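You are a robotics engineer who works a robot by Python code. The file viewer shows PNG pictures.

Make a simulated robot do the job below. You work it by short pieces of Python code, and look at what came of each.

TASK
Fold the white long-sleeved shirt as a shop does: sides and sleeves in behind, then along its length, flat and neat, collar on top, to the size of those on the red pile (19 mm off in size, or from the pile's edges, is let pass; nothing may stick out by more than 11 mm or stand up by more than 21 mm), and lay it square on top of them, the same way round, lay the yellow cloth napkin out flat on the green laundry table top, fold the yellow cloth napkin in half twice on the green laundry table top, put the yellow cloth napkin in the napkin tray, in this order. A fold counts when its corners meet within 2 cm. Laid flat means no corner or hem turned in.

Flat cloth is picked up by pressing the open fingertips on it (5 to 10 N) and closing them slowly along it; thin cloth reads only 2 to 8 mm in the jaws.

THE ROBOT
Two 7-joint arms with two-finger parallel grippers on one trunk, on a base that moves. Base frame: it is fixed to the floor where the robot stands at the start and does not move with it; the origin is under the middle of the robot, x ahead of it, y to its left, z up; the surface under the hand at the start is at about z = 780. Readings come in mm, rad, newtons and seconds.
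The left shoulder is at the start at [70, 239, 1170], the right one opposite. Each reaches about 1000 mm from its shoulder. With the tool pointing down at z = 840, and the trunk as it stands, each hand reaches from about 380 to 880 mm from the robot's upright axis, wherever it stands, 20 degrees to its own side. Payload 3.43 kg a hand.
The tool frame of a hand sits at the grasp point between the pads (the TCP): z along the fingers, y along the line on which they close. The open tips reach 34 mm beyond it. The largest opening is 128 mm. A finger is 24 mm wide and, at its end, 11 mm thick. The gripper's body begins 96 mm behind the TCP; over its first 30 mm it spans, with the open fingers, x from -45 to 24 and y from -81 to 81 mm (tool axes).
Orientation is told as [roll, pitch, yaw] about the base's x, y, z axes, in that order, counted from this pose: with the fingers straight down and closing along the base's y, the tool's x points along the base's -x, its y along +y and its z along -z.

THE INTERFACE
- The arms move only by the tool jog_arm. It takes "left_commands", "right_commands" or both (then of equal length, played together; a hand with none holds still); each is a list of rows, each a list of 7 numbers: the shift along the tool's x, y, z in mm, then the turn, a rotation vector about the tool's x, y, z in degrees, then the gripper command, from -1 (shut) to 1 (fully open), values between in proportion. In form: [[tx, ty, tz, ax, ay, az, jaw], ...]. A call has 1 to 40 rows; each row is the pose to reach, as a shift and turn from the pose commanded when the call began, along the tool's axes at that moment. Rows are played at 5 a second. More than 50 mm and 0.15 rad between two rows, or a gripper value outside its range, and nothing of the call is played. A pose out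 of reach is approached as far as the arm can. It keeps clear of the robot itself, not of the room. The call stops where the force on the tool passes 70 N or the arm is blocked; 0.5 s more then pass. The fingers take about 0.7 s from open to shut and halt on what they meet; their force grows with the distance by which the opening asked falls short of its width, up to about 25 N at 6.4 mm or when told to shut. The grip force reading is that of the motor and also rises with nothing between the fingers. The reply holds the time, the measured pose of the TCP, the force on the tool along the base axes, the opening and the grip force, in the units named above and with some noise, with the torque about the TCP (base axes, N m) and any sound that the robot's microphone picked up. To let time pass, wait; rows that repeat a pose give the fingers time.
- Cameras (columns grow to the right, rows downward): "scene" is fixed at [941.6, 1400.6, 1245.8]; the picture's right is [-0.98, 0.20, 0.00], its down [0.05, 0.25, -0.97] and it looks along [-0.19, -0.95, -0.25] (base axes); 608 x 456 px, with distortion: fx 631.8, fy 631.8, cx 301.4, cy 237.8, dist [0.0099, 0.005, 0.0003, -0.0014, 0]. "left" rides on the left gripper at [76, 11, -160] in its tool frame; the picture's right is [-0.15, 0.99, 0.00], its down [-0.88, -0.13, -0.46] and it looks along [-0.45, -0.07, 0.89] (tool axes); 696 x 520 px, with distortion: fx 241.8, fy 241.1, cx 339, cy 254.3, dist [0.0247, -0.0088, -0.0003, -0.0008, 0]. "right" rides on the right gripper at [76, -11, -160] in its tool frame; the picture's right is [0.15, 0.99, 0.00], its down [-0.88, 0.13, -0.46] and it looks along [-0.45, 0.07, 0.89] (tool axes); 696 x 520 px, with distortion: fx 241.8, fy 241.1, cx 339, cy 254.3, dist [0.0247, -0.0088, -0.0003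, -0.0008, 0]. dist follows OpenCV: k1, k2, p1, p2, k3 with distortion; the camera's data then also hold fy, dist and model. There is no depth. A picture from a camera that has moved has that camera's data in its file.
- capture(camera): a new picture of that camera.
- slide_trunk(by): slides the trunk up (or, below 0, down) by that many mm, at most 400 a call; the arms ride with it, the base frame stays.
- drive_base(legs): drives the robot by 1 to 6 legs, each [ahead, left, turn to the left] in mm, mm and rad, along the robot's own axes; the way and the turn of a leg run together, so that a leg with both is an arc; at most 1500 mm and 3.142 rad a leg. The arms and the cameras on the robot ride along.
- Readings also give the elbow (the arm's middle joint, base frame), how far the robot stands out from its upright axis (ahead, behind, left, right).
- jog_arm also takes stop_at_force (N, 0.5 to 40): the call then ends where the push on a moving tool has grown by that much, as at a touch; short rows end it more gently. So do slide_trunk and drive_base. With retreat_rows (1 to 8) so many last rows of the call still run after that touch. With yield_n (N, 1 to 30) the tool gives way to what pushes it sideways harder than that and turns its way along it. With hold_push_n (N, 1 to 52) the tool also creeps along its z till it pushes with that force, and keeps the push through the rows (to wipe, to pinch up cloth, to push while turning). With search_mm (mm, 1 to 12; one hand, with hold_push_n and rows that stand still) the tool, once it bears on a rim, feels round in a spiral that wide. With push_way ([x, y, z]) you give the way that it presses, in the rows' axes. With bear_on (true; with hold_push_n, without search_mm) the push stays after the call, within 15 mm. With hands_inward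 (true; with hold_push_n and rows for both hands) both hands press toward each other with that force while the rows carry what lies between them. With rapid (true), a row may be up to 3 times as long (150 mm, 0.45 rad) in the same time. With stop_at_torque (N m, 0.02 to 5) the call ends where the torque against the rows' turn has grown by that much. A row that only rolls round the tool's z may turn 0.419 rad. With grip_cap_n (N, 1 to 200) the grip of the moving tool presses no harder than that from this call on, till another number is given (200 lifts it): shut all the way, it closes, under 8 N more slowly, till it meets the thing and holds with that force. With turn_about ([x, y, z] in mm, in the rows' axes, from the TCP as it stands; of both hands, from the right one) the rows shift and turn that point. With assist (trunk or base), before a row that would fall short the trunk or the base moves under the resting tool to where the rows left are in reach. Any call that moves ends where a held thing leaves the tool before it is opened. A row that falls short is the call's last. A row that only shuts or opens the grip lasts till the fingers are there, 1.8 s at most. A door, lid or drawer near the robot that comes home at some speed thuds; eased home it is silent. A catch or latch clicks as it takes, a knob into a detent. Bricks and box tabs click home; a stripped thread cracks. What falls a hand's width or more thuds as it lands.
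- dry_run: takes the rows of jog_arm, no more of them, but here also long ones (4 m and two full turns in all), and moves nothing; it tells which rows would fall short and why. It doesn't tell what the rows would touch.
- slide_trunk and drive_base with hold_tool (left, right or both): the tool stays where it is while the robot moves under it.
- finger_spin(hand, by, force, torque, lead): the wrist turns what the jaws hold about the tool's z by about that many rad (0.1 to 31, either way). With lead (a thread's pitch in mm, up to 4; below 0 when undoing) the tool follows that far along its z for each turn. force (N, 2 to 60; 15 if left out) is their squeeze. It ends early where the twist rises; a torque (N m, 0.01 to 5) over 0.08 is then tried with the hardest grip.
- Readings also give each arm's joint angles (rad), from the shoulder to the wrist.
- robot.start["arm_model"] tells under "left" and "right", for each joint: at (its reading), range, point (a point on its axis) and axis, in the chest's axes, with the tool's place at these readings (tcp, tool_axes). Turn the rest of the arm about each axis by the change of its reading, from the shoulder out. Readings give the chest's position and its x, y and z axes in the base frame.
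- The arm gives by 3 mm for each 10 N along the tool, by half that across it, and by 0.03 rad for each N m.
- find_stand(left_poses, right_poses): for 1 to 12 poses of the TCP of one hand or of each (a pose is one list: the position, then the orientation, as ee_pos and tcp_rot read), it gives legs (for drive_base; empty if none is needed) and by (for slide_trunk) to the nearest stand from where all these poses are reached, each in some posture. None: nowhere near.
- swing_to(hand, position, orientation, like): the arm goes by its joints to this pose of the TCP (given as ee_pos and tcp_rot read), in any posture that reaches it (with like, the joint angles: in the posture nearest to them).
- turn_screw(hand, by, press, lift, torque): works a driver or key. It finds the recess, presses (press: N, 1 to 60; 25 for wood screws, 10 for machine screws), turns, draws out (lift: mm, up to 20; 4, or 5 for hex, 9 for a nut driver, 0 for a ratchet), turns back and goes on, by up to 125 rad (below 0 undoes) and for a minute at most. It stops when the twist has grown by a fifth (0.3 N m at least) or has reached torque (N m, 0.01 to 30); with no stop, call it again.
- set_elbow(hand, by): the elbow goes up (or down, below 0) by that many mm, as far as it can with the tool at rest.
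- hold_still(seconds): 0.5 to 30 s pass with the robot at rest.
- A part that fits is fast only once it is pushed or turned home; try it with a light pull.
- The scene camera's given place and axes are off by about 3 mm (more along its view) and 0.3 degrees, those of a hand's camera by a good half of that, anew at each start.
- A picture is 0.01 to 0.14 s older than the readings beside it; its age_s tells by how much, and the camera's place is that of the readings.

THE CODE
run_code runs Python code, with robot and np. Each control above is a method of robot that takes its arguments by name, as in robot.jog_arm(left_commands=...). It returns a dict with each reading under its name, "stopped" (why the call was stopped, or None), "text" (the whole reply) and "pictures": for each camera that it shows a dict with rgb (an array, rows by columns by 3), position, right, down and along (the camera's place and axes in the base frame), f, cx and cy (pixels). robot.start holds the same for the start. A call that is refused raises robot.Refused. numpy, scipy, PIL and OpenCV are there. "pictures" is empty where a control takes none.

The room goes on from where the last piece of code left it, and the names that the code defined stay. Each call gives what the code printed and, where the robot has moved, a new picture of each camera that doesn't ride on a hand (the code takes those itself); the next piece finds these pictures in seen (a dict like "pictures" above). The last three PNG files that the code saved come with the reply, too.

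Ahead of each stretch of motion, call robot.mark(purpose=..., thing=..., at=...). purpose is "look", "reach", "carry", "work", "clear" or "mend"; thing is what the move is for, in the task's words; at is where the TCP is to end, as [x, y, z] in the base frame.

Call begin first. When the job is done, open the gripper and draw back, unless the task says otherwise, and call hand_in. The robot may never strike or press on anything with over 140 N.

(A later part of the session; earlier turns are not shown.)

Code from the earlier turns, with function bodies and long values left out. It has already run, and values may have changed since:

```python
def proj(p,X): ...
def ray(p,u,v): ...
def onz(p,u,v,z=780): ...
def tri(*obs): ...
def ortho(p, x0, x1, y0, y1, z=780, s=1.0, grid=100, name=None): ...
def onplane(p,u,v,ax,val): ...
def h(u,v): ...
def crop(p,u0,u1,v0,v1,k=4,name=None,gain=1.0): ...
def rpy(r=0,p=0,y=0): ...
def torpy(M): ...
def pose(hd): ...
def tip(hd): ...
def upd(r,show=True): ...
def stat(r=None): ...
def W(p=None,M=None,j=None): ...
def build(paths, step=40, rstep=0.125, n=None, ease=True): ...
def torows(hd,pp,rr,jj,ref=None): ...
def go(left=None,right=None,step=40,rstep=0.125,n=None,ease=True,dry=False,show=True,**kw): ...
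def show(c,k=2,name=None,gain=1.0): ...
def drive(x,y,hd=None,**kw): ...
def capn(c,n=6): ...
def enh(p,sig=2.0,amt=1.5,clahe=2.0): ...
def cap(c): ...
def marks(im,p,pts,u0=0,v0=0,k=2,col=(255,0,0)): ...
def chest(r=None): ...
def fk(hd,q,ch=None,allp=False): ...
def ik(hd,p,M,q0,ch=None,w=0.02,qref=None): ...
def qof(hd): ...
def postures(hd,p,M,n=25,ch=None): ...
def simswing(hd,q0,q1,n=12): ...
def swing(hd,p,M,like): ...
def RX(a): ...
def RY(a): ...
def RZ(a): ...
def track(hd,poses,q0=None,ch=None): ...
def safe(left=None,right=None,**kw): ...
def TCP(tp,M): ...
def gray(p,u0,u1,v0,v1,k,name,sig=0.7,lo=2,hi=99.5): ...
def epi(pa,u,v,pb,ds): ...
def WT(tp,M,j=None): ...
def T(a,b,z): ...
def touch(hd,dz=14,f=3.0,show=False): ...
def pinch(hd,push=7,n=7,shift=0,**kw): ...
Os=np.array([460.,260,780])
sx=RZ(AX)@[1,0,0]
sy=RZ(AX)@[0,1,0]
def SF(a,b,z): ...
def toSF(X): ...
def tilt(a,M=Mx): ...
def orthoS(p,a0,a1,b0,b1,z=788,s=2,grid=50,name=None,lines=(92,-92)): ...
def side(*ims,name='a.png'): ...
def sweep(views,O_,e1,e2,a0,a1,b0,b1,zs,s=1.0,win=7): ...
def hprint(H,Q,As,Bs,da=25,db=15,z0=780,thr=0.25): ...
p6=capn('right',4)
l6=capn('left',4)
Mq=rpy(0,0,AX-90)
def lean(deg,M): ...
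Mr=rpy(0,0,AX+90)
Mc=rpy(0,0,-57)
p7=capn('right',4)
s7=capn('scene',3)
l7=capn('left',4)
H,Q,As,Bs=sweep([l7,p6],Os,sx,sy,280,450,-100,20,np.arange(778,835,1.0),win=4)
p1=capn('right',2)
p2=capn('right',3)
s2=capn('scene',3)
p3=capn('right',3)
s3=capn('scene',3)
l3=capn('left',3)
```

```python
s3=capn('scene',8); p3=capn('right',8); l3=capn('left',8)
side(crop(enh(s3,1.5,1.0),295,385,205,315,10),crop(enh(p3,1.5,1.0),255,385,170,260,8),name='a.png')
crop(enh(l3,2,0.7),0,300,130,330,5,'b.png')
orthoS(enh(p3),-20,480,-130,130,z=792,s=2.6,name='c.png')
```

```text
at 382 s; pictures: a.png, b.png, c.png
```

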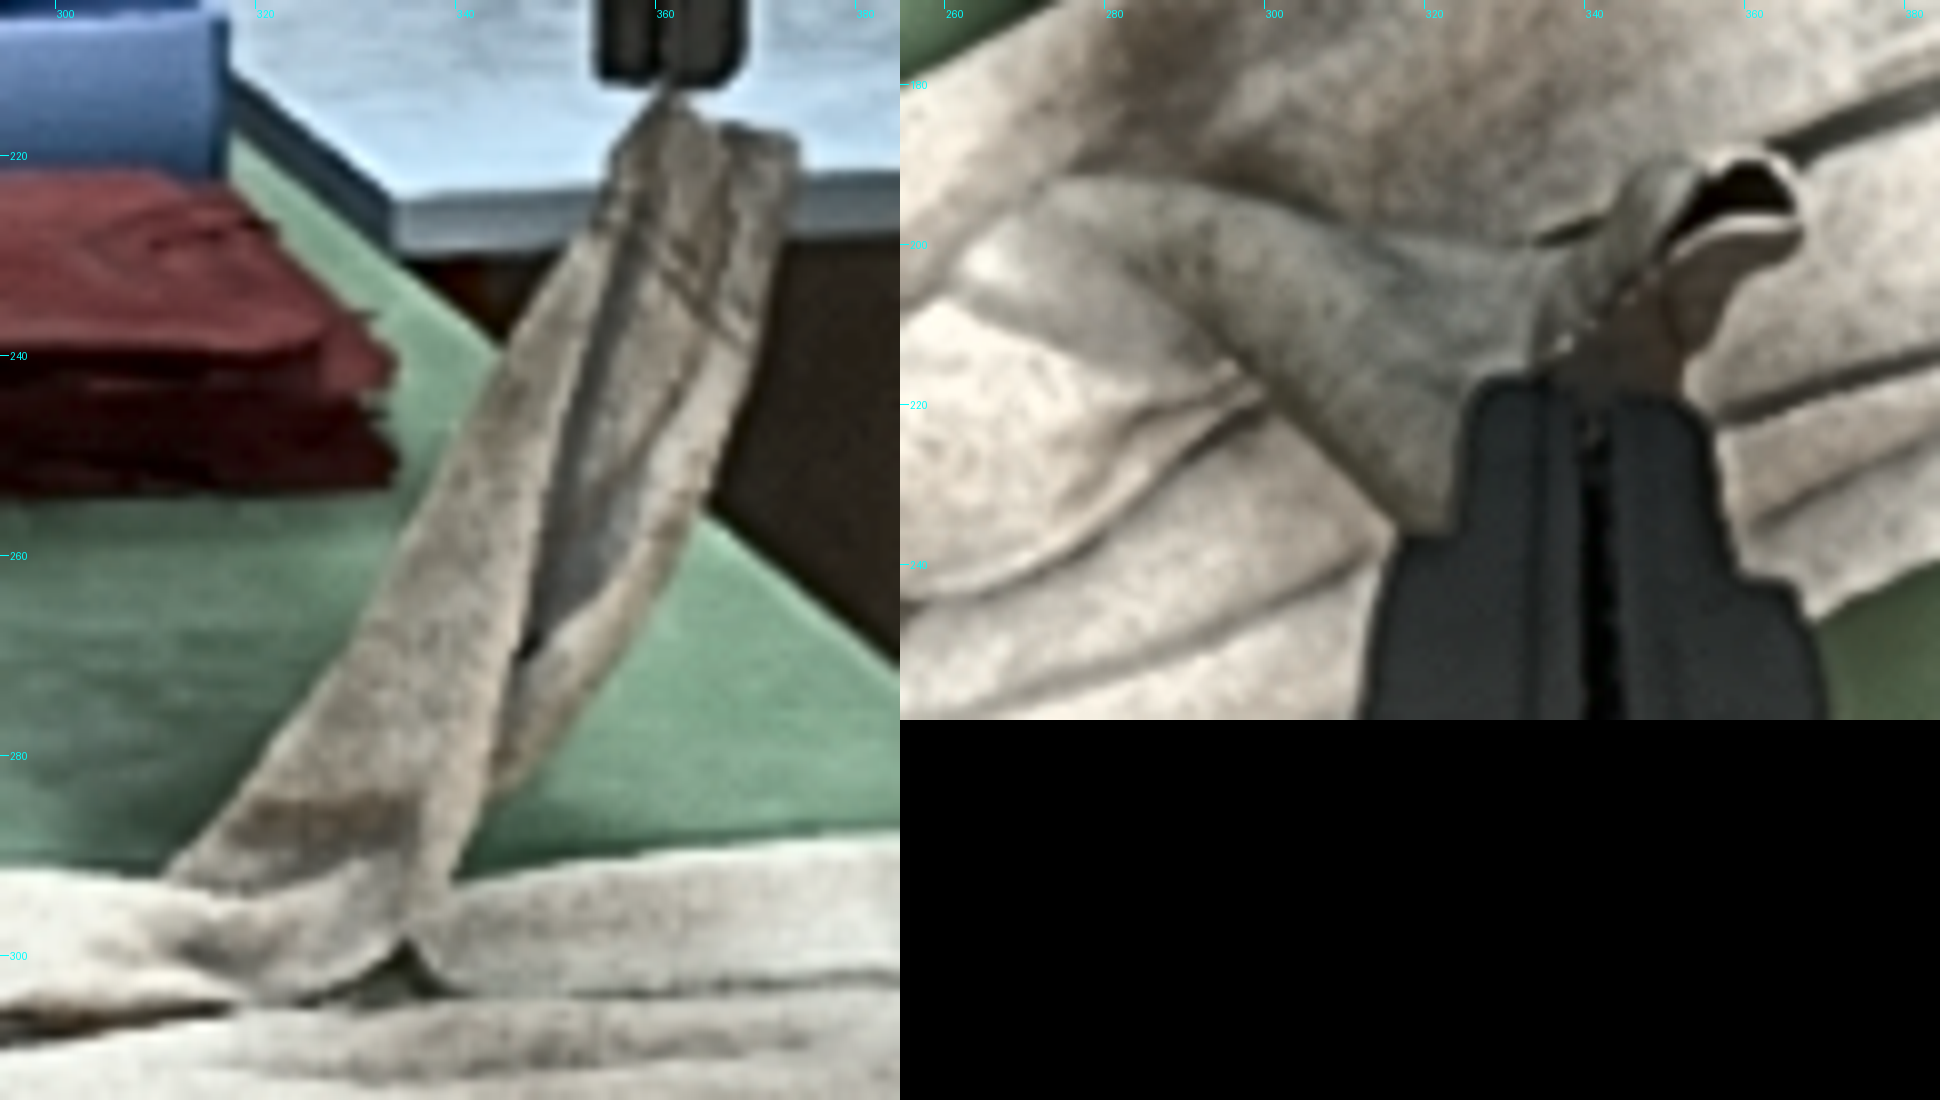

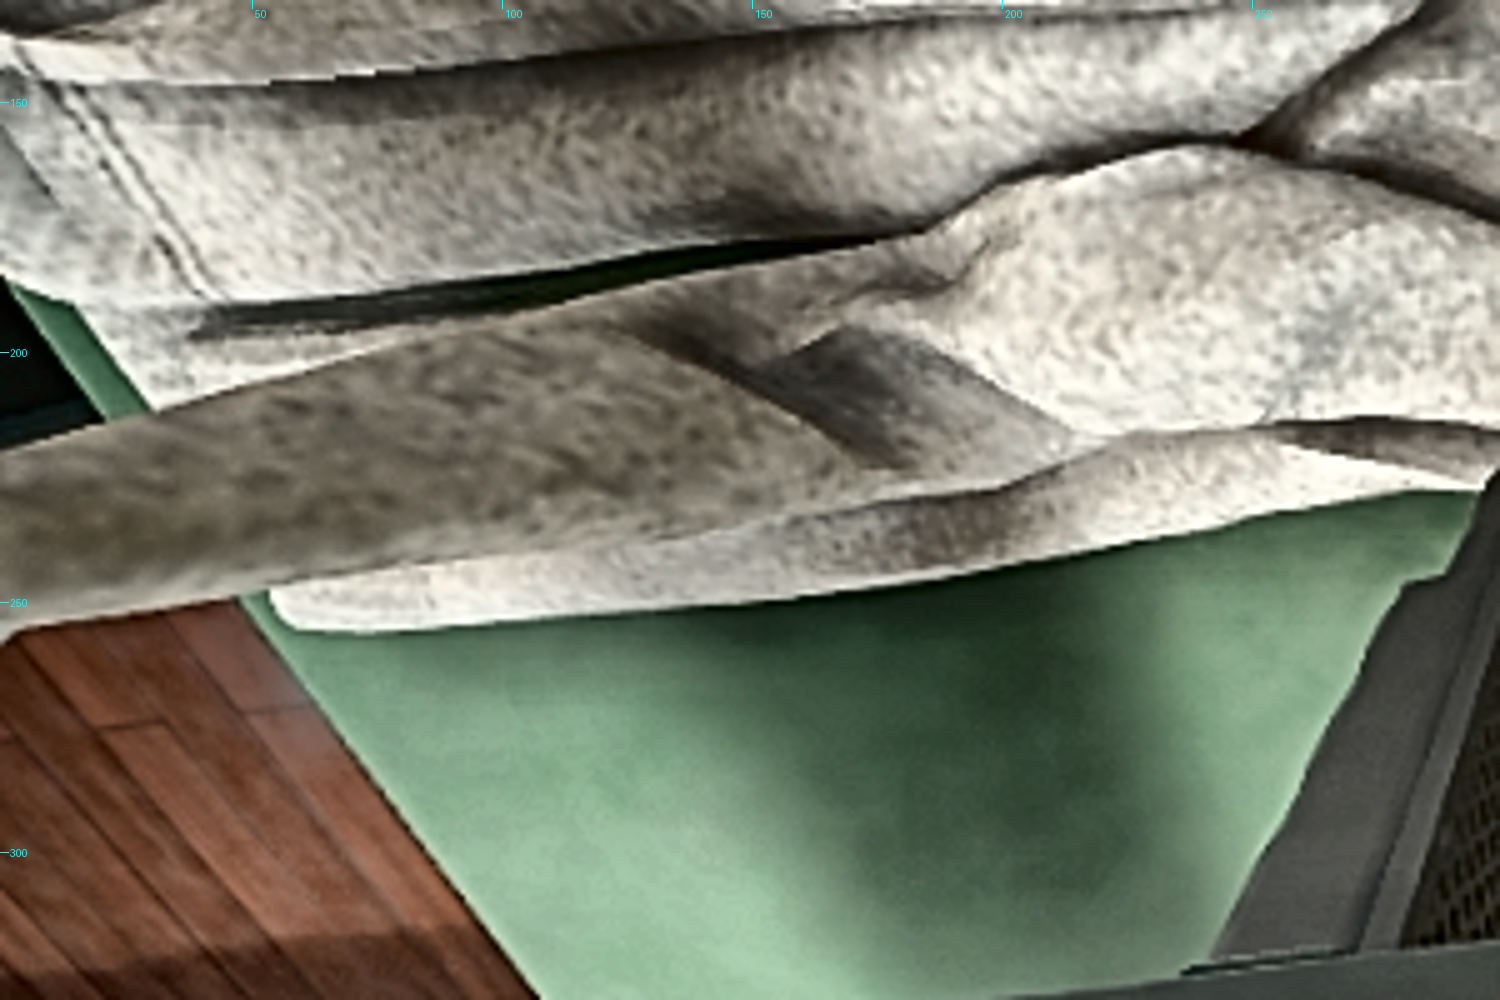

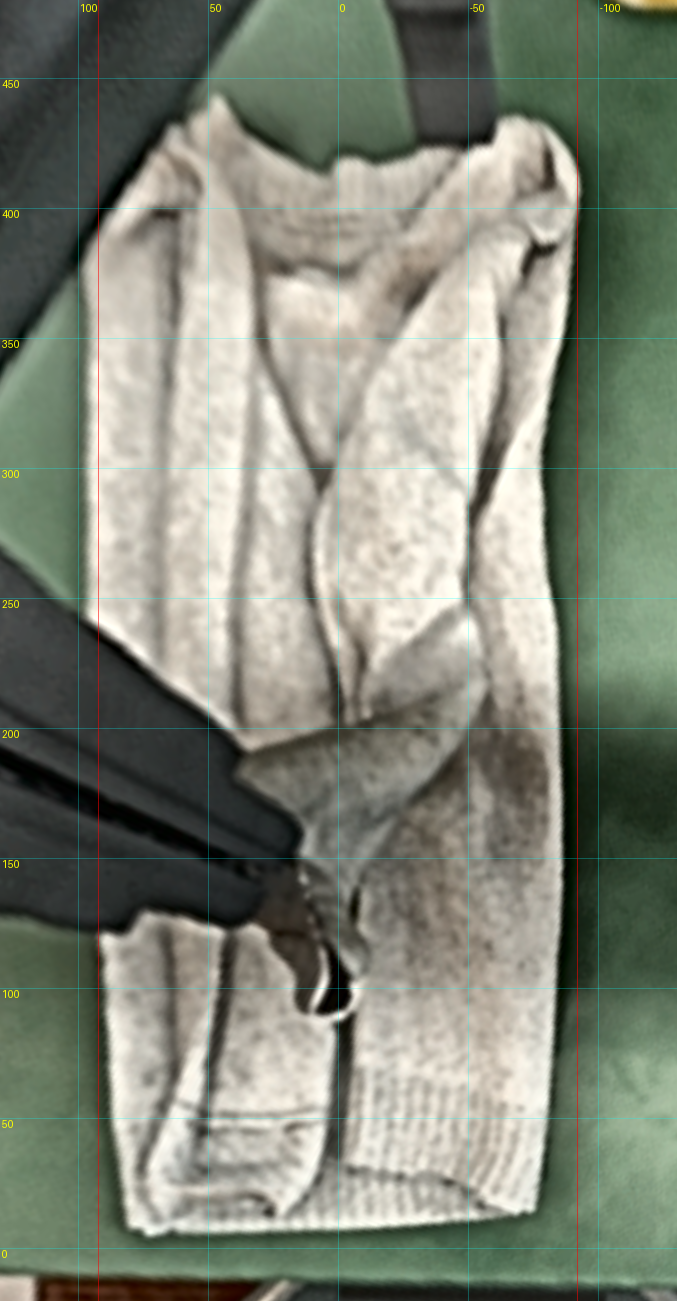

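```python
robot.mark(purpose='mend',thing='white long-sleeved shirt (right shoulder)',at=TCP(SF(399,-57,22),Mq).tolist())
r=safe(left=[WT(SF(369,-58,55),Mq,38),WT(SF(369,-58,20),Mq,38)],step=22,show=False)
print(toSF(tip('left')))
l1=capn('left',2)
r=go(left=[WT(SF(369,-58,20),Mq,0)],n=6,ease=False)
r=safe(left=[WT(SF(380,-58,30),Mq,0),WT(SF(399,-57,24),Mq,0)],right=[WT(SF(125,-28,192),rpy(0,0,70),0),WT(SF(130,-35,188),rpy(0,0,82),0)],step=12)
p3=capn('right',4); s3=capn('scene',4); l3=capn('left',4)
side(crop(enh(l1),100,460,100,330,3),crop(enh(l3),0,420,100,330,2),name='a.png')
crop(enh(s3),180,450,180,360,5,'s.png')
orthoS(enh(p3),-20,480,-130,130,z=795,s=2.2,name='c.png')
```

```text
dry 5 every row is in reach
[370.7 -56.3  22.3]
t 385.9 stopped: None base [106.2, 247.8, 0.044] chestz 1199.3
  left [832.7, 226.4, 835.5] [-0.2, 0.2, -86.2] F [0.1, 0.3, 0.9] open 5.7 gf 3.0 elb [580.8, 455.6, 1120.2]
  right [585.9, 245.4, 1009.5] [0.1, 0.0, 60.0] F [0.1, -0.2, 0.0] open 1.7 gf 25.0 elb [597.4, -90.0, 1239.9]
  > left joints allow a turn about the tool's z of: [2.269, -3.665]
dry 5 every row is in reach
t 387.4 stopped: None base [106.2, 247.8, 0.044] chestz 1199.3
  left [860.7, 227.2, 836.7] [0.2, 0.1, -86.9] F [-0.1, -0.7, -0.2] open 5.9 gf 3.0 elb [580.2, 416.9, 1124.0]
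  right [589.9, 234.2, 1001.7] [-0.4, -0.1, 81.9] F [0.0, 0.6, 0.5] open 1.7 gf 25.2 elb [597.8, -106.3, 1233.3]
  > left joints allow a turn about the tool's z of: [2.094, -3.84]
  > right joints allow a turn about the tool's z of: [2.793, -3.142]
at 388 s; pictures: scene, a.png, s.png, c.png
```

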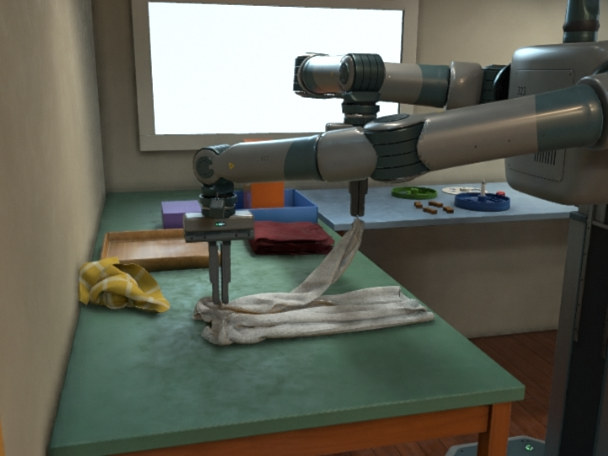

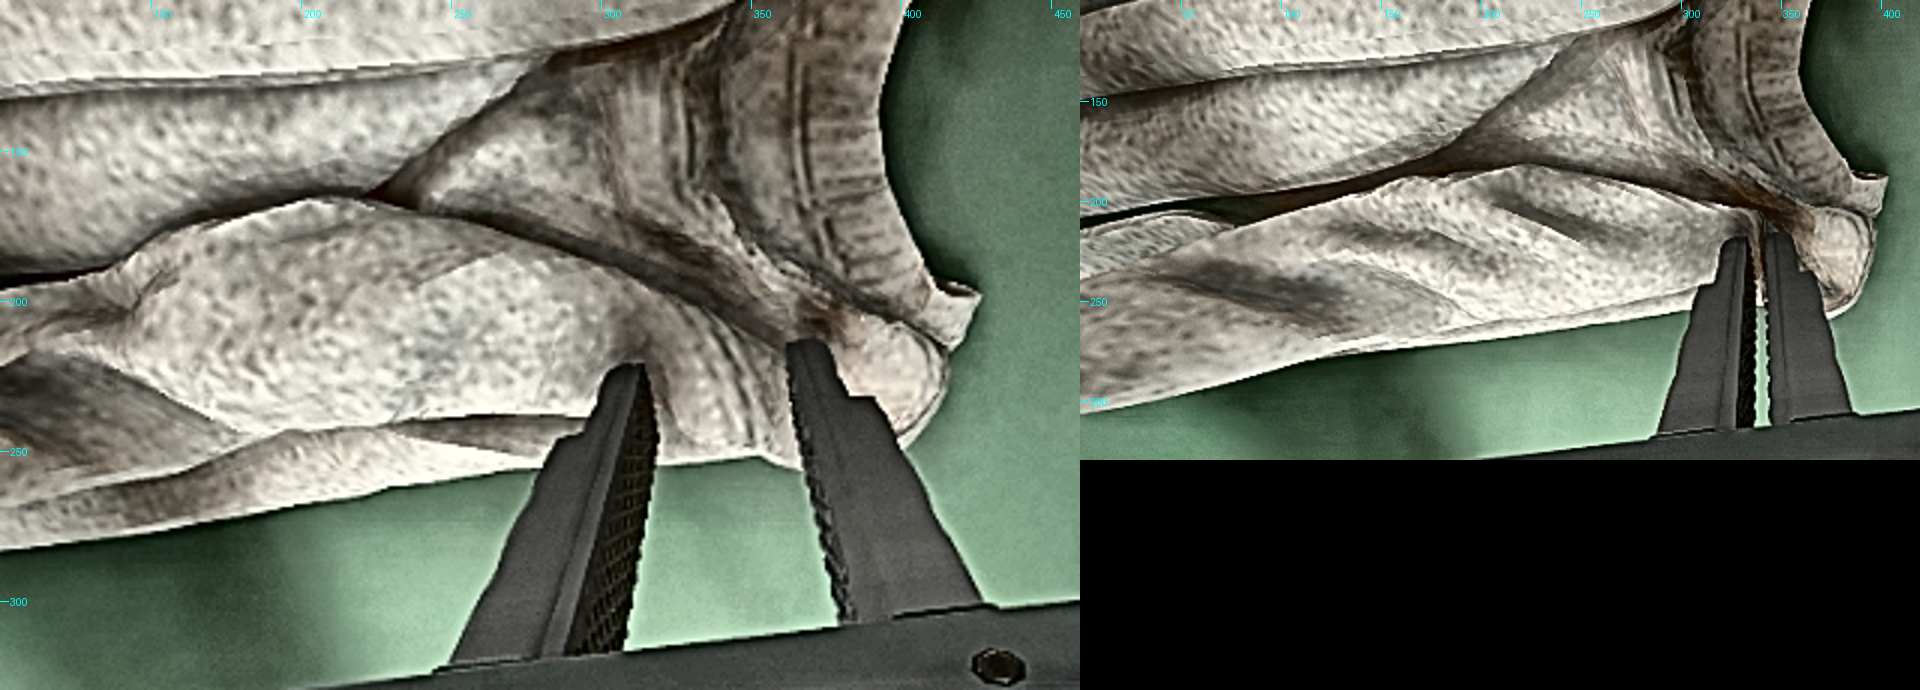

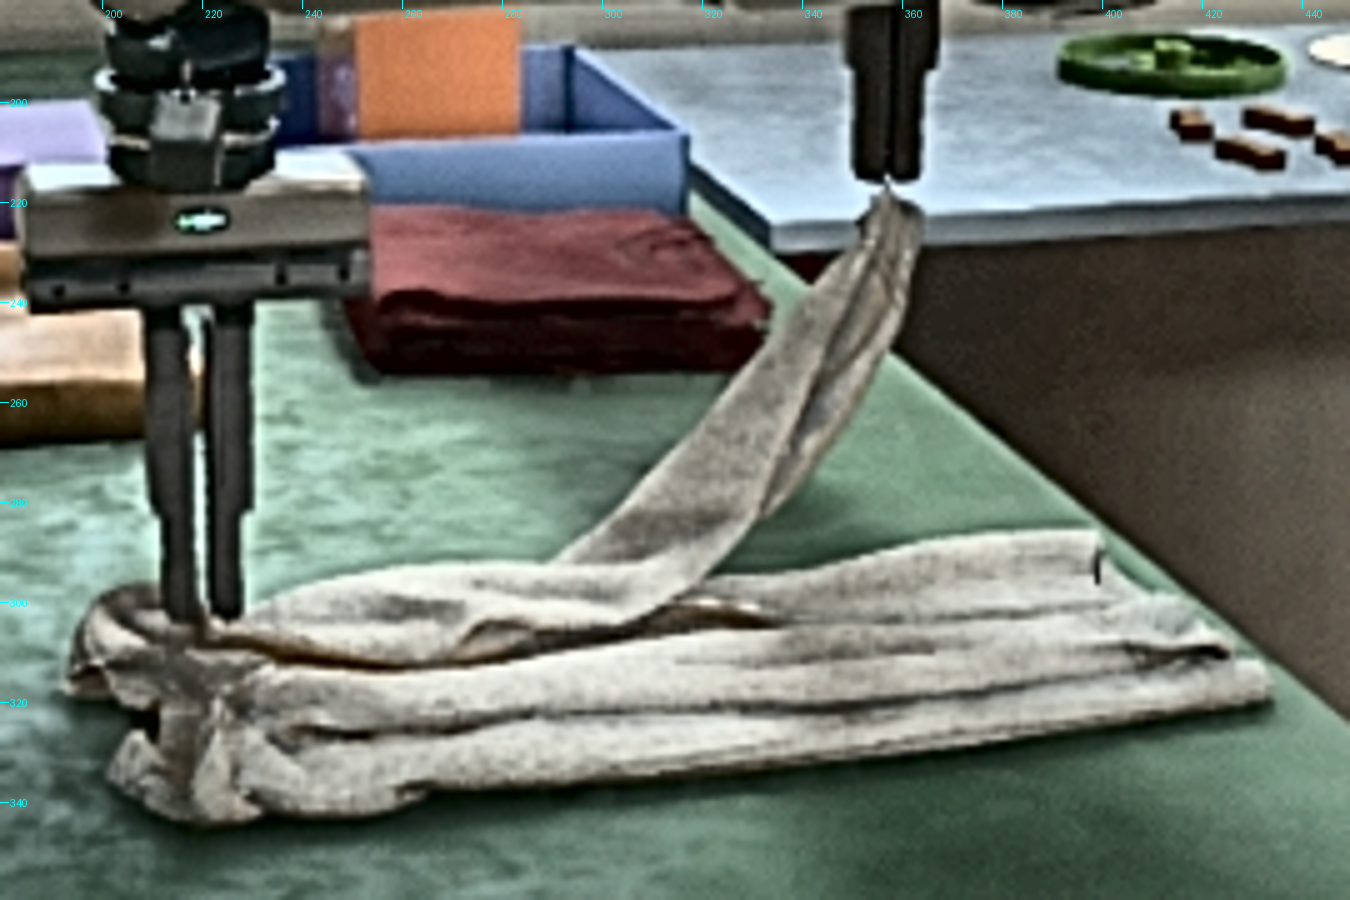

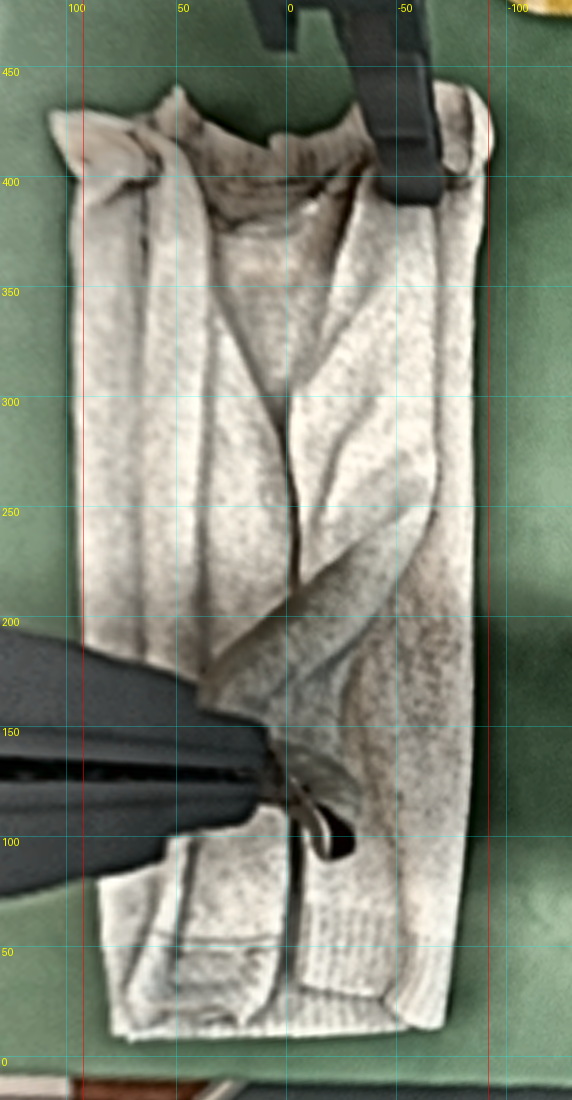

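```python
robot.mark(purpose='mend',thing='white long-sleeved shirt (right sleeve)',at=TCP(SF(35,-8,24),rpy(0,0,70)).tolist())
r=safe(right=[WT(SF(75,-68,130),rpy(0,0,82),0),WT(SF(42,-66,72),rpy(0,0,82),0)],step=22)
p3=capn('right',4); s3=capn('scene',4); l3=capn('left',4)
side(crop(enh(p3),100,460,100,330,3),crop(enh(l3),0,420,100,330,2),name='a.png')
crop(enh(s3),180,450,240,360,5,'s.png')
orthoS(enh(p3),-20,480,-130,130,z=800,s=2.2,name='c.png')
```

```text
dry 8 every row is in reach
t 389.7 stopped: None base [106.2, 247.8, 0.044] chestz 1201.1
  left [860.9, 227.5, 836.4] [0.3, 0.2, -86.9] F [-0.7, -0.2, 0.0] open 5.9 gf 3.5 elb [580.2, 416.9, 1124.0]
  right [508.4, 195.4, 887.2] [-0.1, 0.2, 82.0] F [-0.5, 0.5, -0.2] open 1.7 gf 25.2 elb [583.1, -131.3, 1151.7]
  > right joints allow a turn about the tool's z of: [2.618, -3.491]
at 390 s; pictures: scene, a.png, s.png, c.png
```

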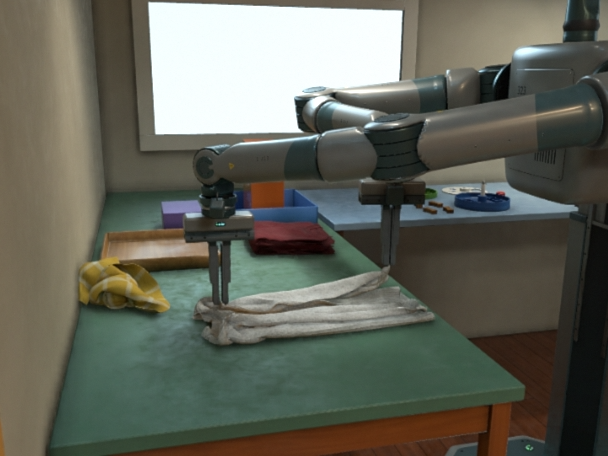

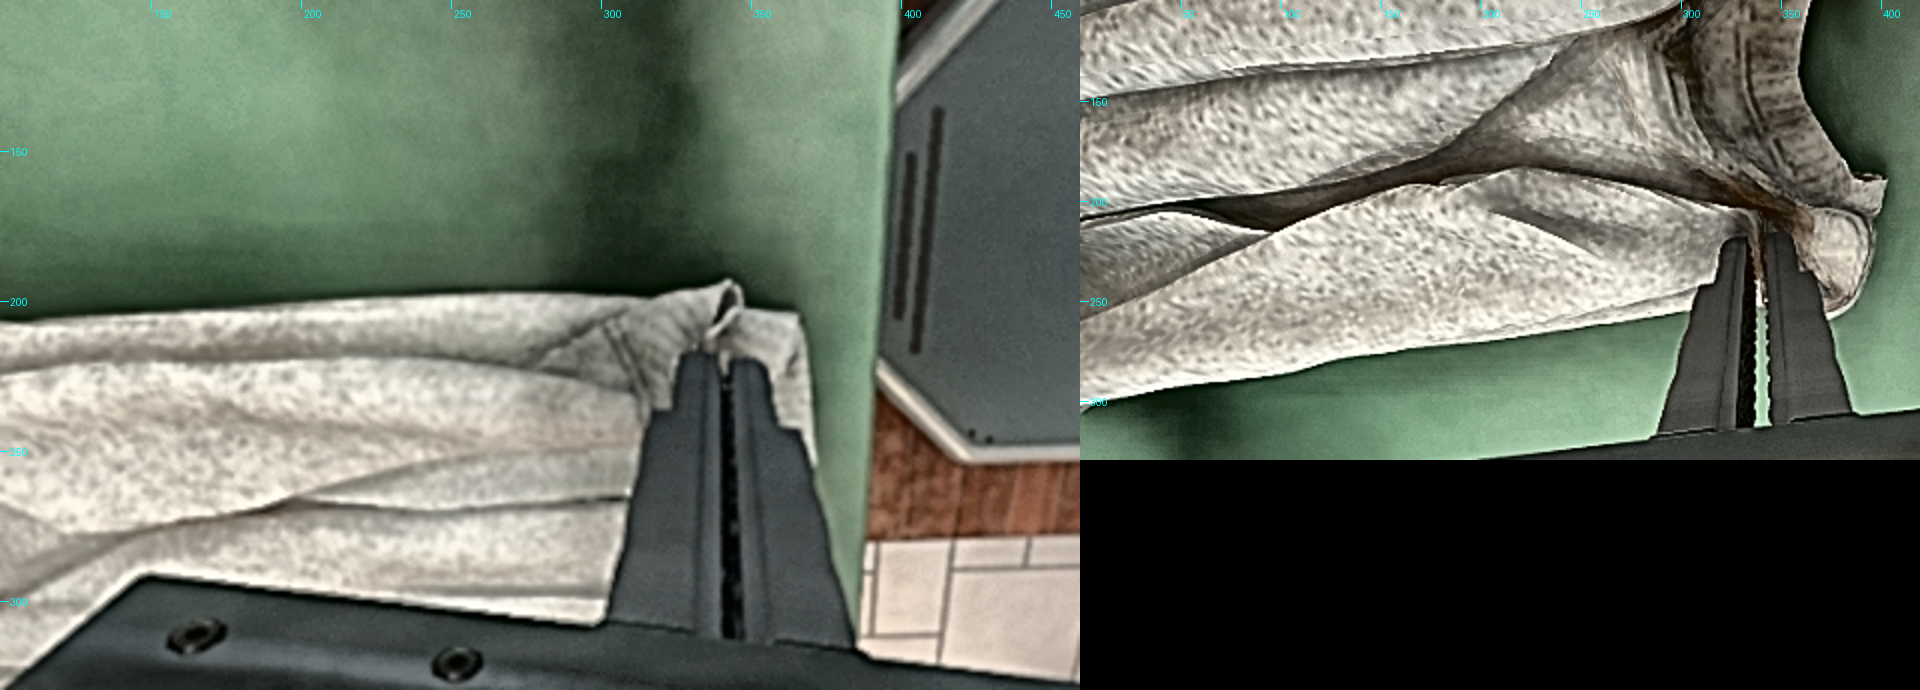

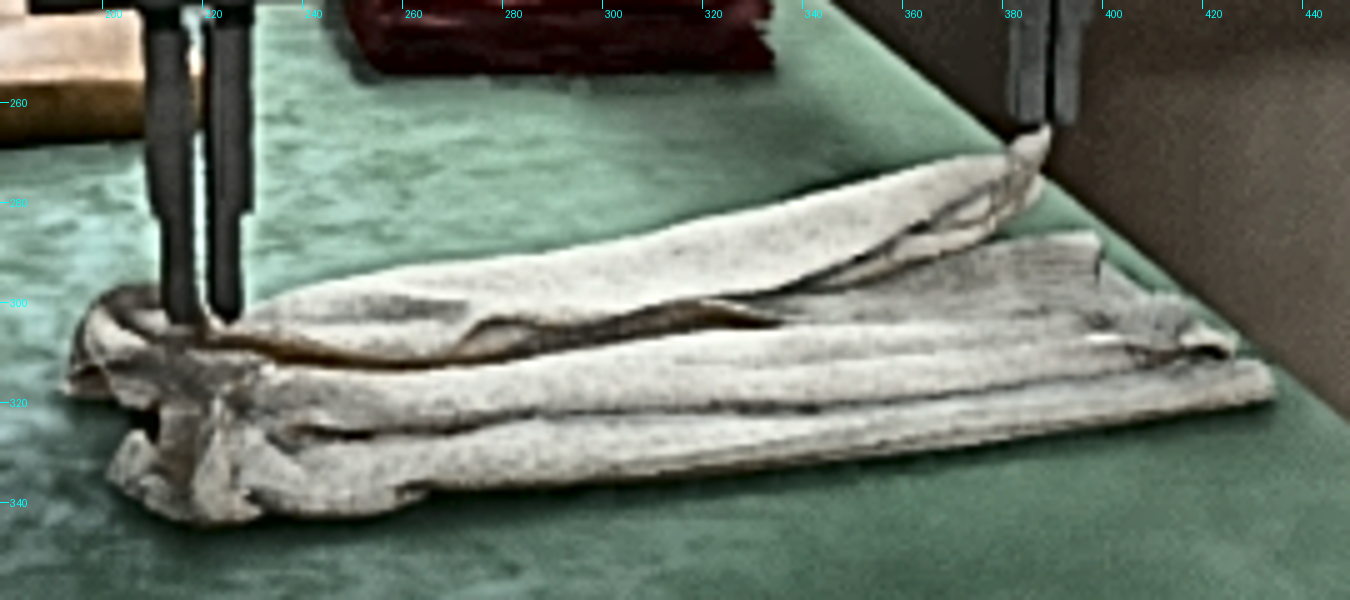

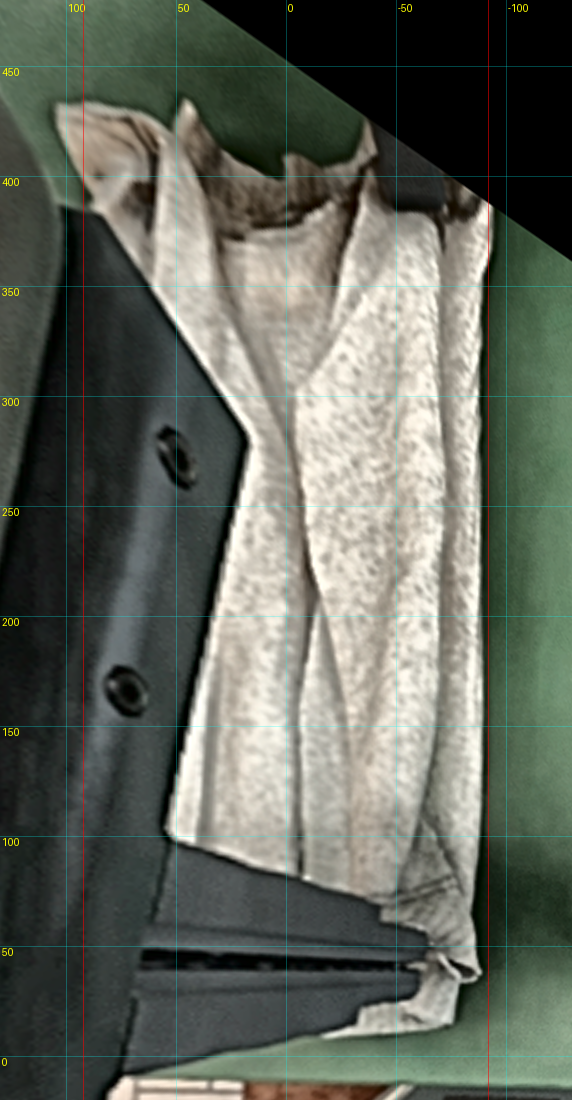

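```python
r=safe(right=[WT(SF(38,-58,42),rpy(0,0,80),0),WT(SF(38,-30,28),rpy(0,0,72),0),WT(SF(40,0,25),rpy(0,0,62),0)],step=14)
p3=capn('right',4); s3=capn('scene',4); l3=capn('left',4)
side(crop(enh(p3),100,460,100,330,3),crop(enh(l3),0,420,100,330,2),name='a.png')
crop(enh(s3),180,450,240,360,5,'s.png')
orthoS(enh(p3),-20,480,-130,130,z=800,s=2.2,name='c.png')
```

```text
dry 8 every row is in reach
t 391.9 stopped: None base [106.2, 247.8, 0.044] chestz 1200.2
  left [860.8, 229.3, 836.6] [0.3, 0.1, -86.7] F [-1.2, 0.1, 0.1] open 6.0 gf 3.4 elb [578.4, 418.2, 1122.9]
  right [498.1, 262.8, 839.0] [0.3, -0.2, 62.1] F [0.8, -0.3, -0.2] open 1.7 gf 25.5 elb [596.2, -60.3, 1101.8]
  > right joints allow a turn about the tool's z of: [2.269, -4.014]
at 392 s; pictures: scene, a.png, s.png, c.png
```

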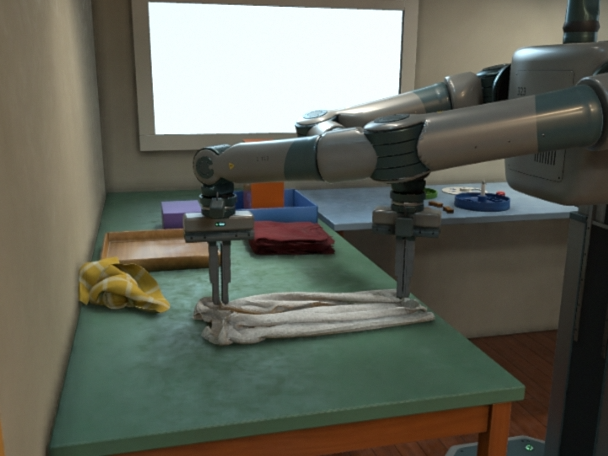

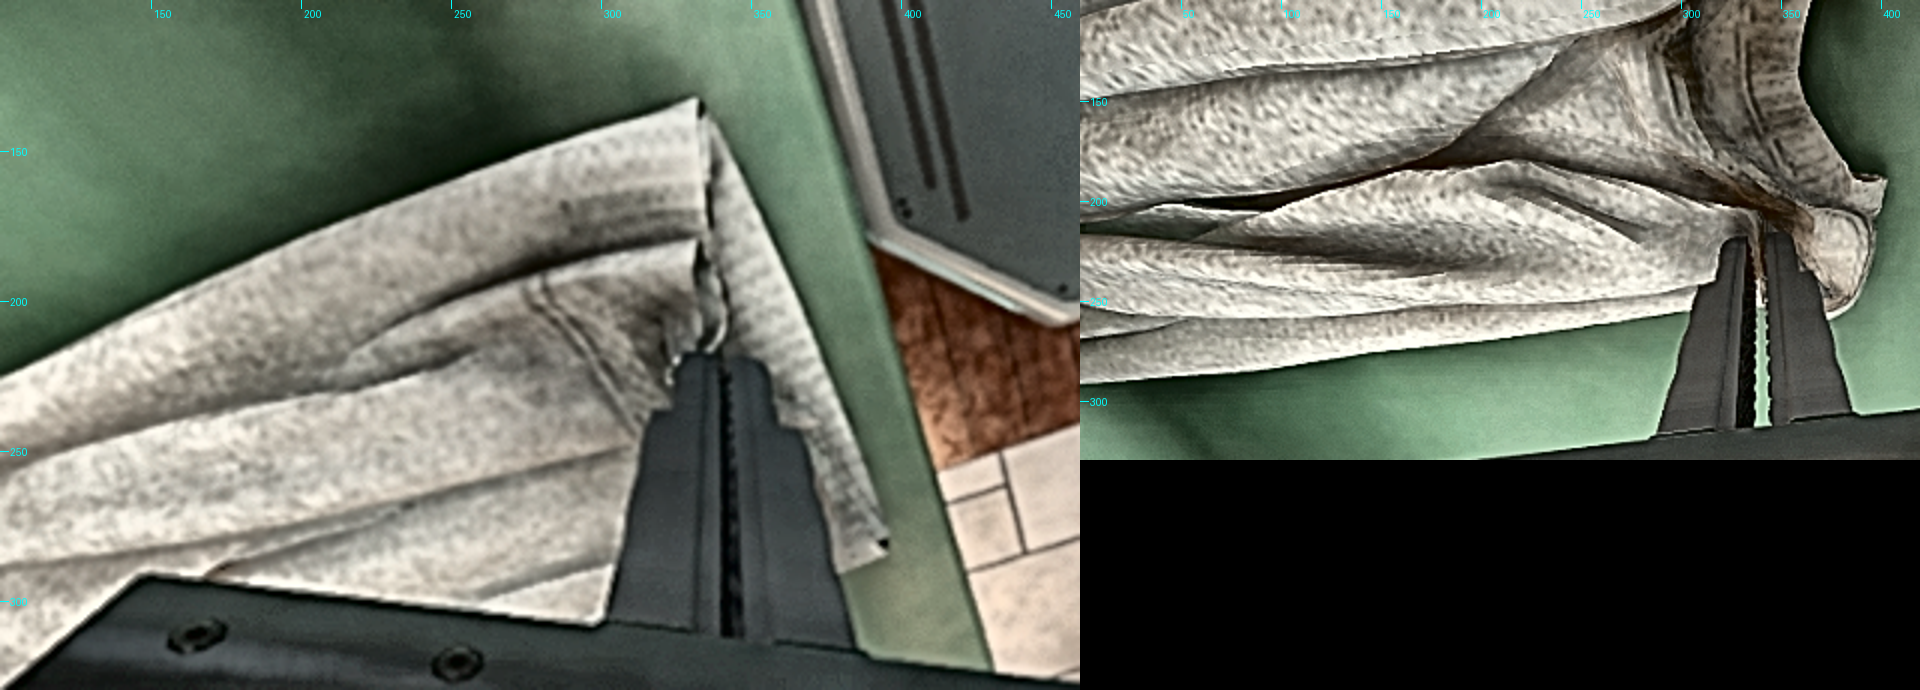

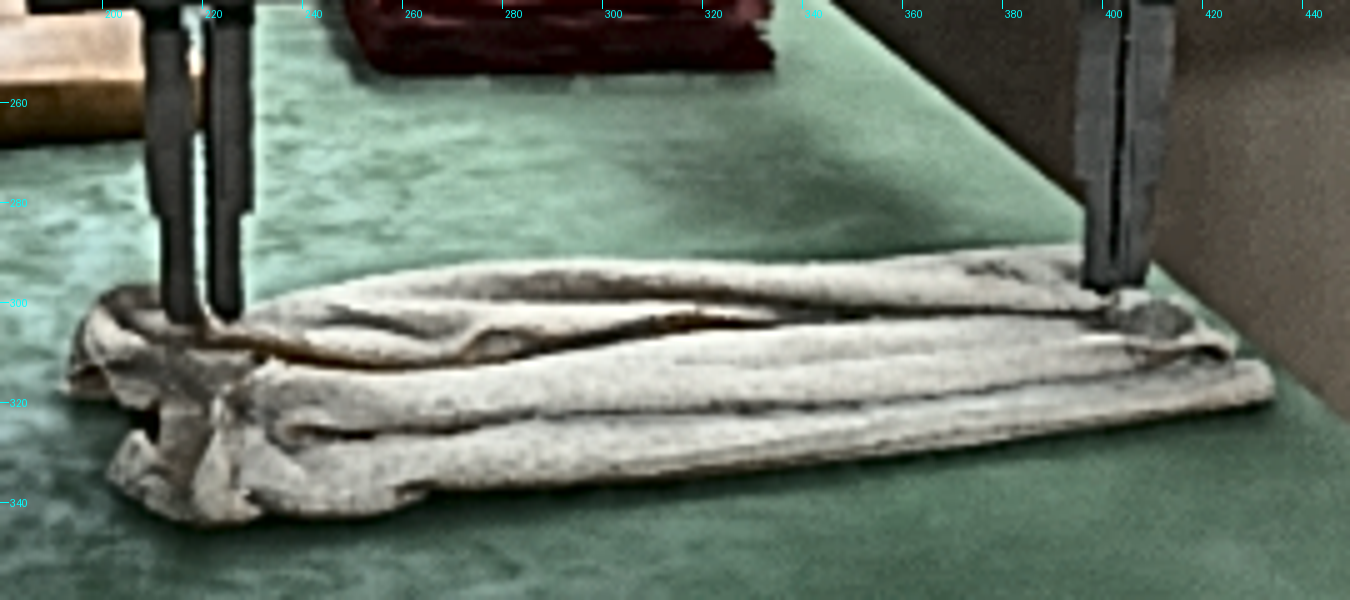

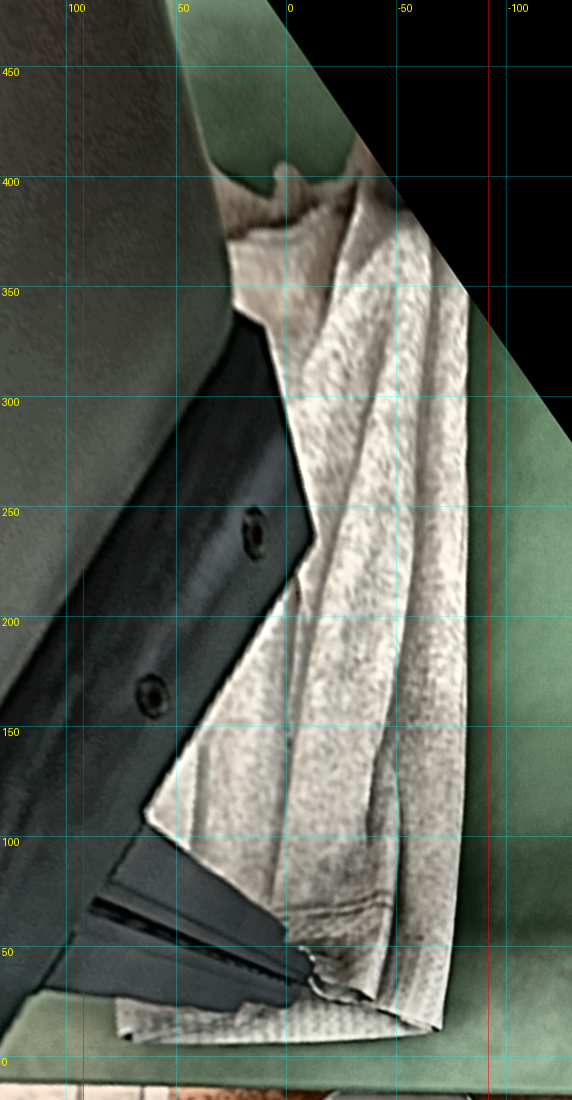

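```python
robot.mark(purpose='clear',thing='white long-sleeved shirt',at=TCP(SF(385,-35,190),Mq).tolist())
M62=rpy(0,0,62)
r=go(right=[WT(SF(42,0,22),M62,18)],left=[WT(SF(396,-57,22),Mq,24)],n=3,show=False)
r=safe(right=[WT(SF(40,0,60),M62,20),WT(SF(110,0,200),Mr,110)],left=[WT(SF(396,-57,70),Mq,26),WT(SF(385,-35,190),Mq,110)],step=35)
p6=capn('right',4); s6=capn('scene',3); l6=capn('left',4)
side(orthoS(enh(p6),-20,480,-130,130,z=795,s=2.6),orthoS(enh(l6),-20,480,-130,130,z=795,s=2.6),name='a.png')
crop(enh(s6),180,450,250,360,5,'s.png')
H,Q,As,Bs=sweep([p6,l6],Os,sx,sy,0,460,-110,115,np.arange(778,830,1.5),win=6)
hprint(H,Q,As,Bs,da=20,db=10)
```

```text
dry 7 every row is in reach
t 395.7 stopped: None base [106.2, 247.8, 0.044] chestz 1204.1
  left [845.7, 247.5, 1004.9] [-0.1, -0.1, -86.2] F [0.2, 0.6, -0.1] open 109.7 gf 0.0 elb [594.2, 476.6, 1217.3]
  right [572.1, 265.0, 1013.8] [0.2, -0.3, 93.5] F [0.4, -0.8, 0.1] open 110.3 gf 0.0 elb [604.4, -70.2, 1228.4]
  > left joints allow a turn about the tool's z of: [2.269, -3.665]
  > right joints allow a turn about the tool's z of: [2.793, -3.142]
       110  100   90   80   70   60   50   40   30   20   10    0  -10  -20  -30  -40  -50  -60  -70  -80  -90 -100
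  460    .   10   40    7   10   35   10    7    4    2   -2    0    4    8    5    4    5   11   14   14   31   29
  440   25   23   19    8    4    5   10    8    7    5    8    8    2    2    7    8    8   11   17   17   17    2
  420   20   49   17   32   34   13    .    8    7    5    5    8    4   38   37   -2   -2   47   14   14   16   14
  400    8    5    0   46   49    .   38   -2    2   13   38   25   22   11   14   17   20   17   17    2    1   11
  380   -2   -2    .    2    4    .   25   10   11   13   13   14   14   13   13   13   20    8    8    1    0    0
  360   -2   -2    7   10    7    7   11   10    7    8    7    5    7    8   10   22   23   13   11    4    1    1
  340    2    1   -2   19   11    8    7   14    .   38   -2    7    8   10   16   20    2   10   11    2    1   41
  320    2    0    4    7   10    7    8   11   10    .    4    5   37   14   13    4   23   14   11    4    2   -2
  300    1    1    7   17    7    4    .   14   13   13    7    7   19   20   22    .   23   11   13    4    1   20
  280   20    .    .    8   10    0   23   16   14   14   11   11   16   22    .   20   23   11   13    5    2    4
  260    .    .    .    .    5    8   17   16   14   10    8    5   17   17   19   20   20   13   13    5    2   -2
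  240    8   10    .    .    .    7   11   11   10   11    4    2   16   17   17   19   22   11   11    4    1    .
  220   43    .    .    .    .    .    2    5    5   20    5    5   -2   19   19   20   22   13   13    1    0   37
  200   -2   -2   -2    2    0    0    5    5    4    2   13    7    5   19   20   17   13   11   11   -2   -2    1
  180   -2   -2   -2   -2   -2   -2   10    8    .    .   10    8    7   20   22   28   13   11   10   -2   -2   -2
  160   -2   -2   -2    4   -2    .    7    5   13   16   10    7    4   25   28   28   14   14   11   -2   -2    2
  140   -2   -2   -2    2   -2   -2    7    5   -2   22   10    7   16   19   25   20   17   16    5    0    0    5
  120   40   -2   -2   -2   -2   -2    7    7   -2   -2    5   10   11   19   20   20   19   11    7    0    0    2
  100   16   -2   -2    .   -2    .   11   10   17   28    4   17   17   19   19   17   47    8    5    0    0    1
   80   31   -2   -2    0   -2   -2   13   13   26   17   14   16   22   16   17   17    8    7    2    0    0    2
   60    7   -2   -2   11   17   17   14   17   17   16   16   25   25   25   22   19   13   13    4    2    5   41
   40    1   -2   -2    .   17   16   19   20   20   46   46    .   25   20   19   14   14   13    4    4    4   -2
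   20   31   29   -2    .   16   28   29   29   29   29   29   31   31   32   32   32   34   35    5    7    5    7
at 396 s; pictures: scene, a.png, s.png
```

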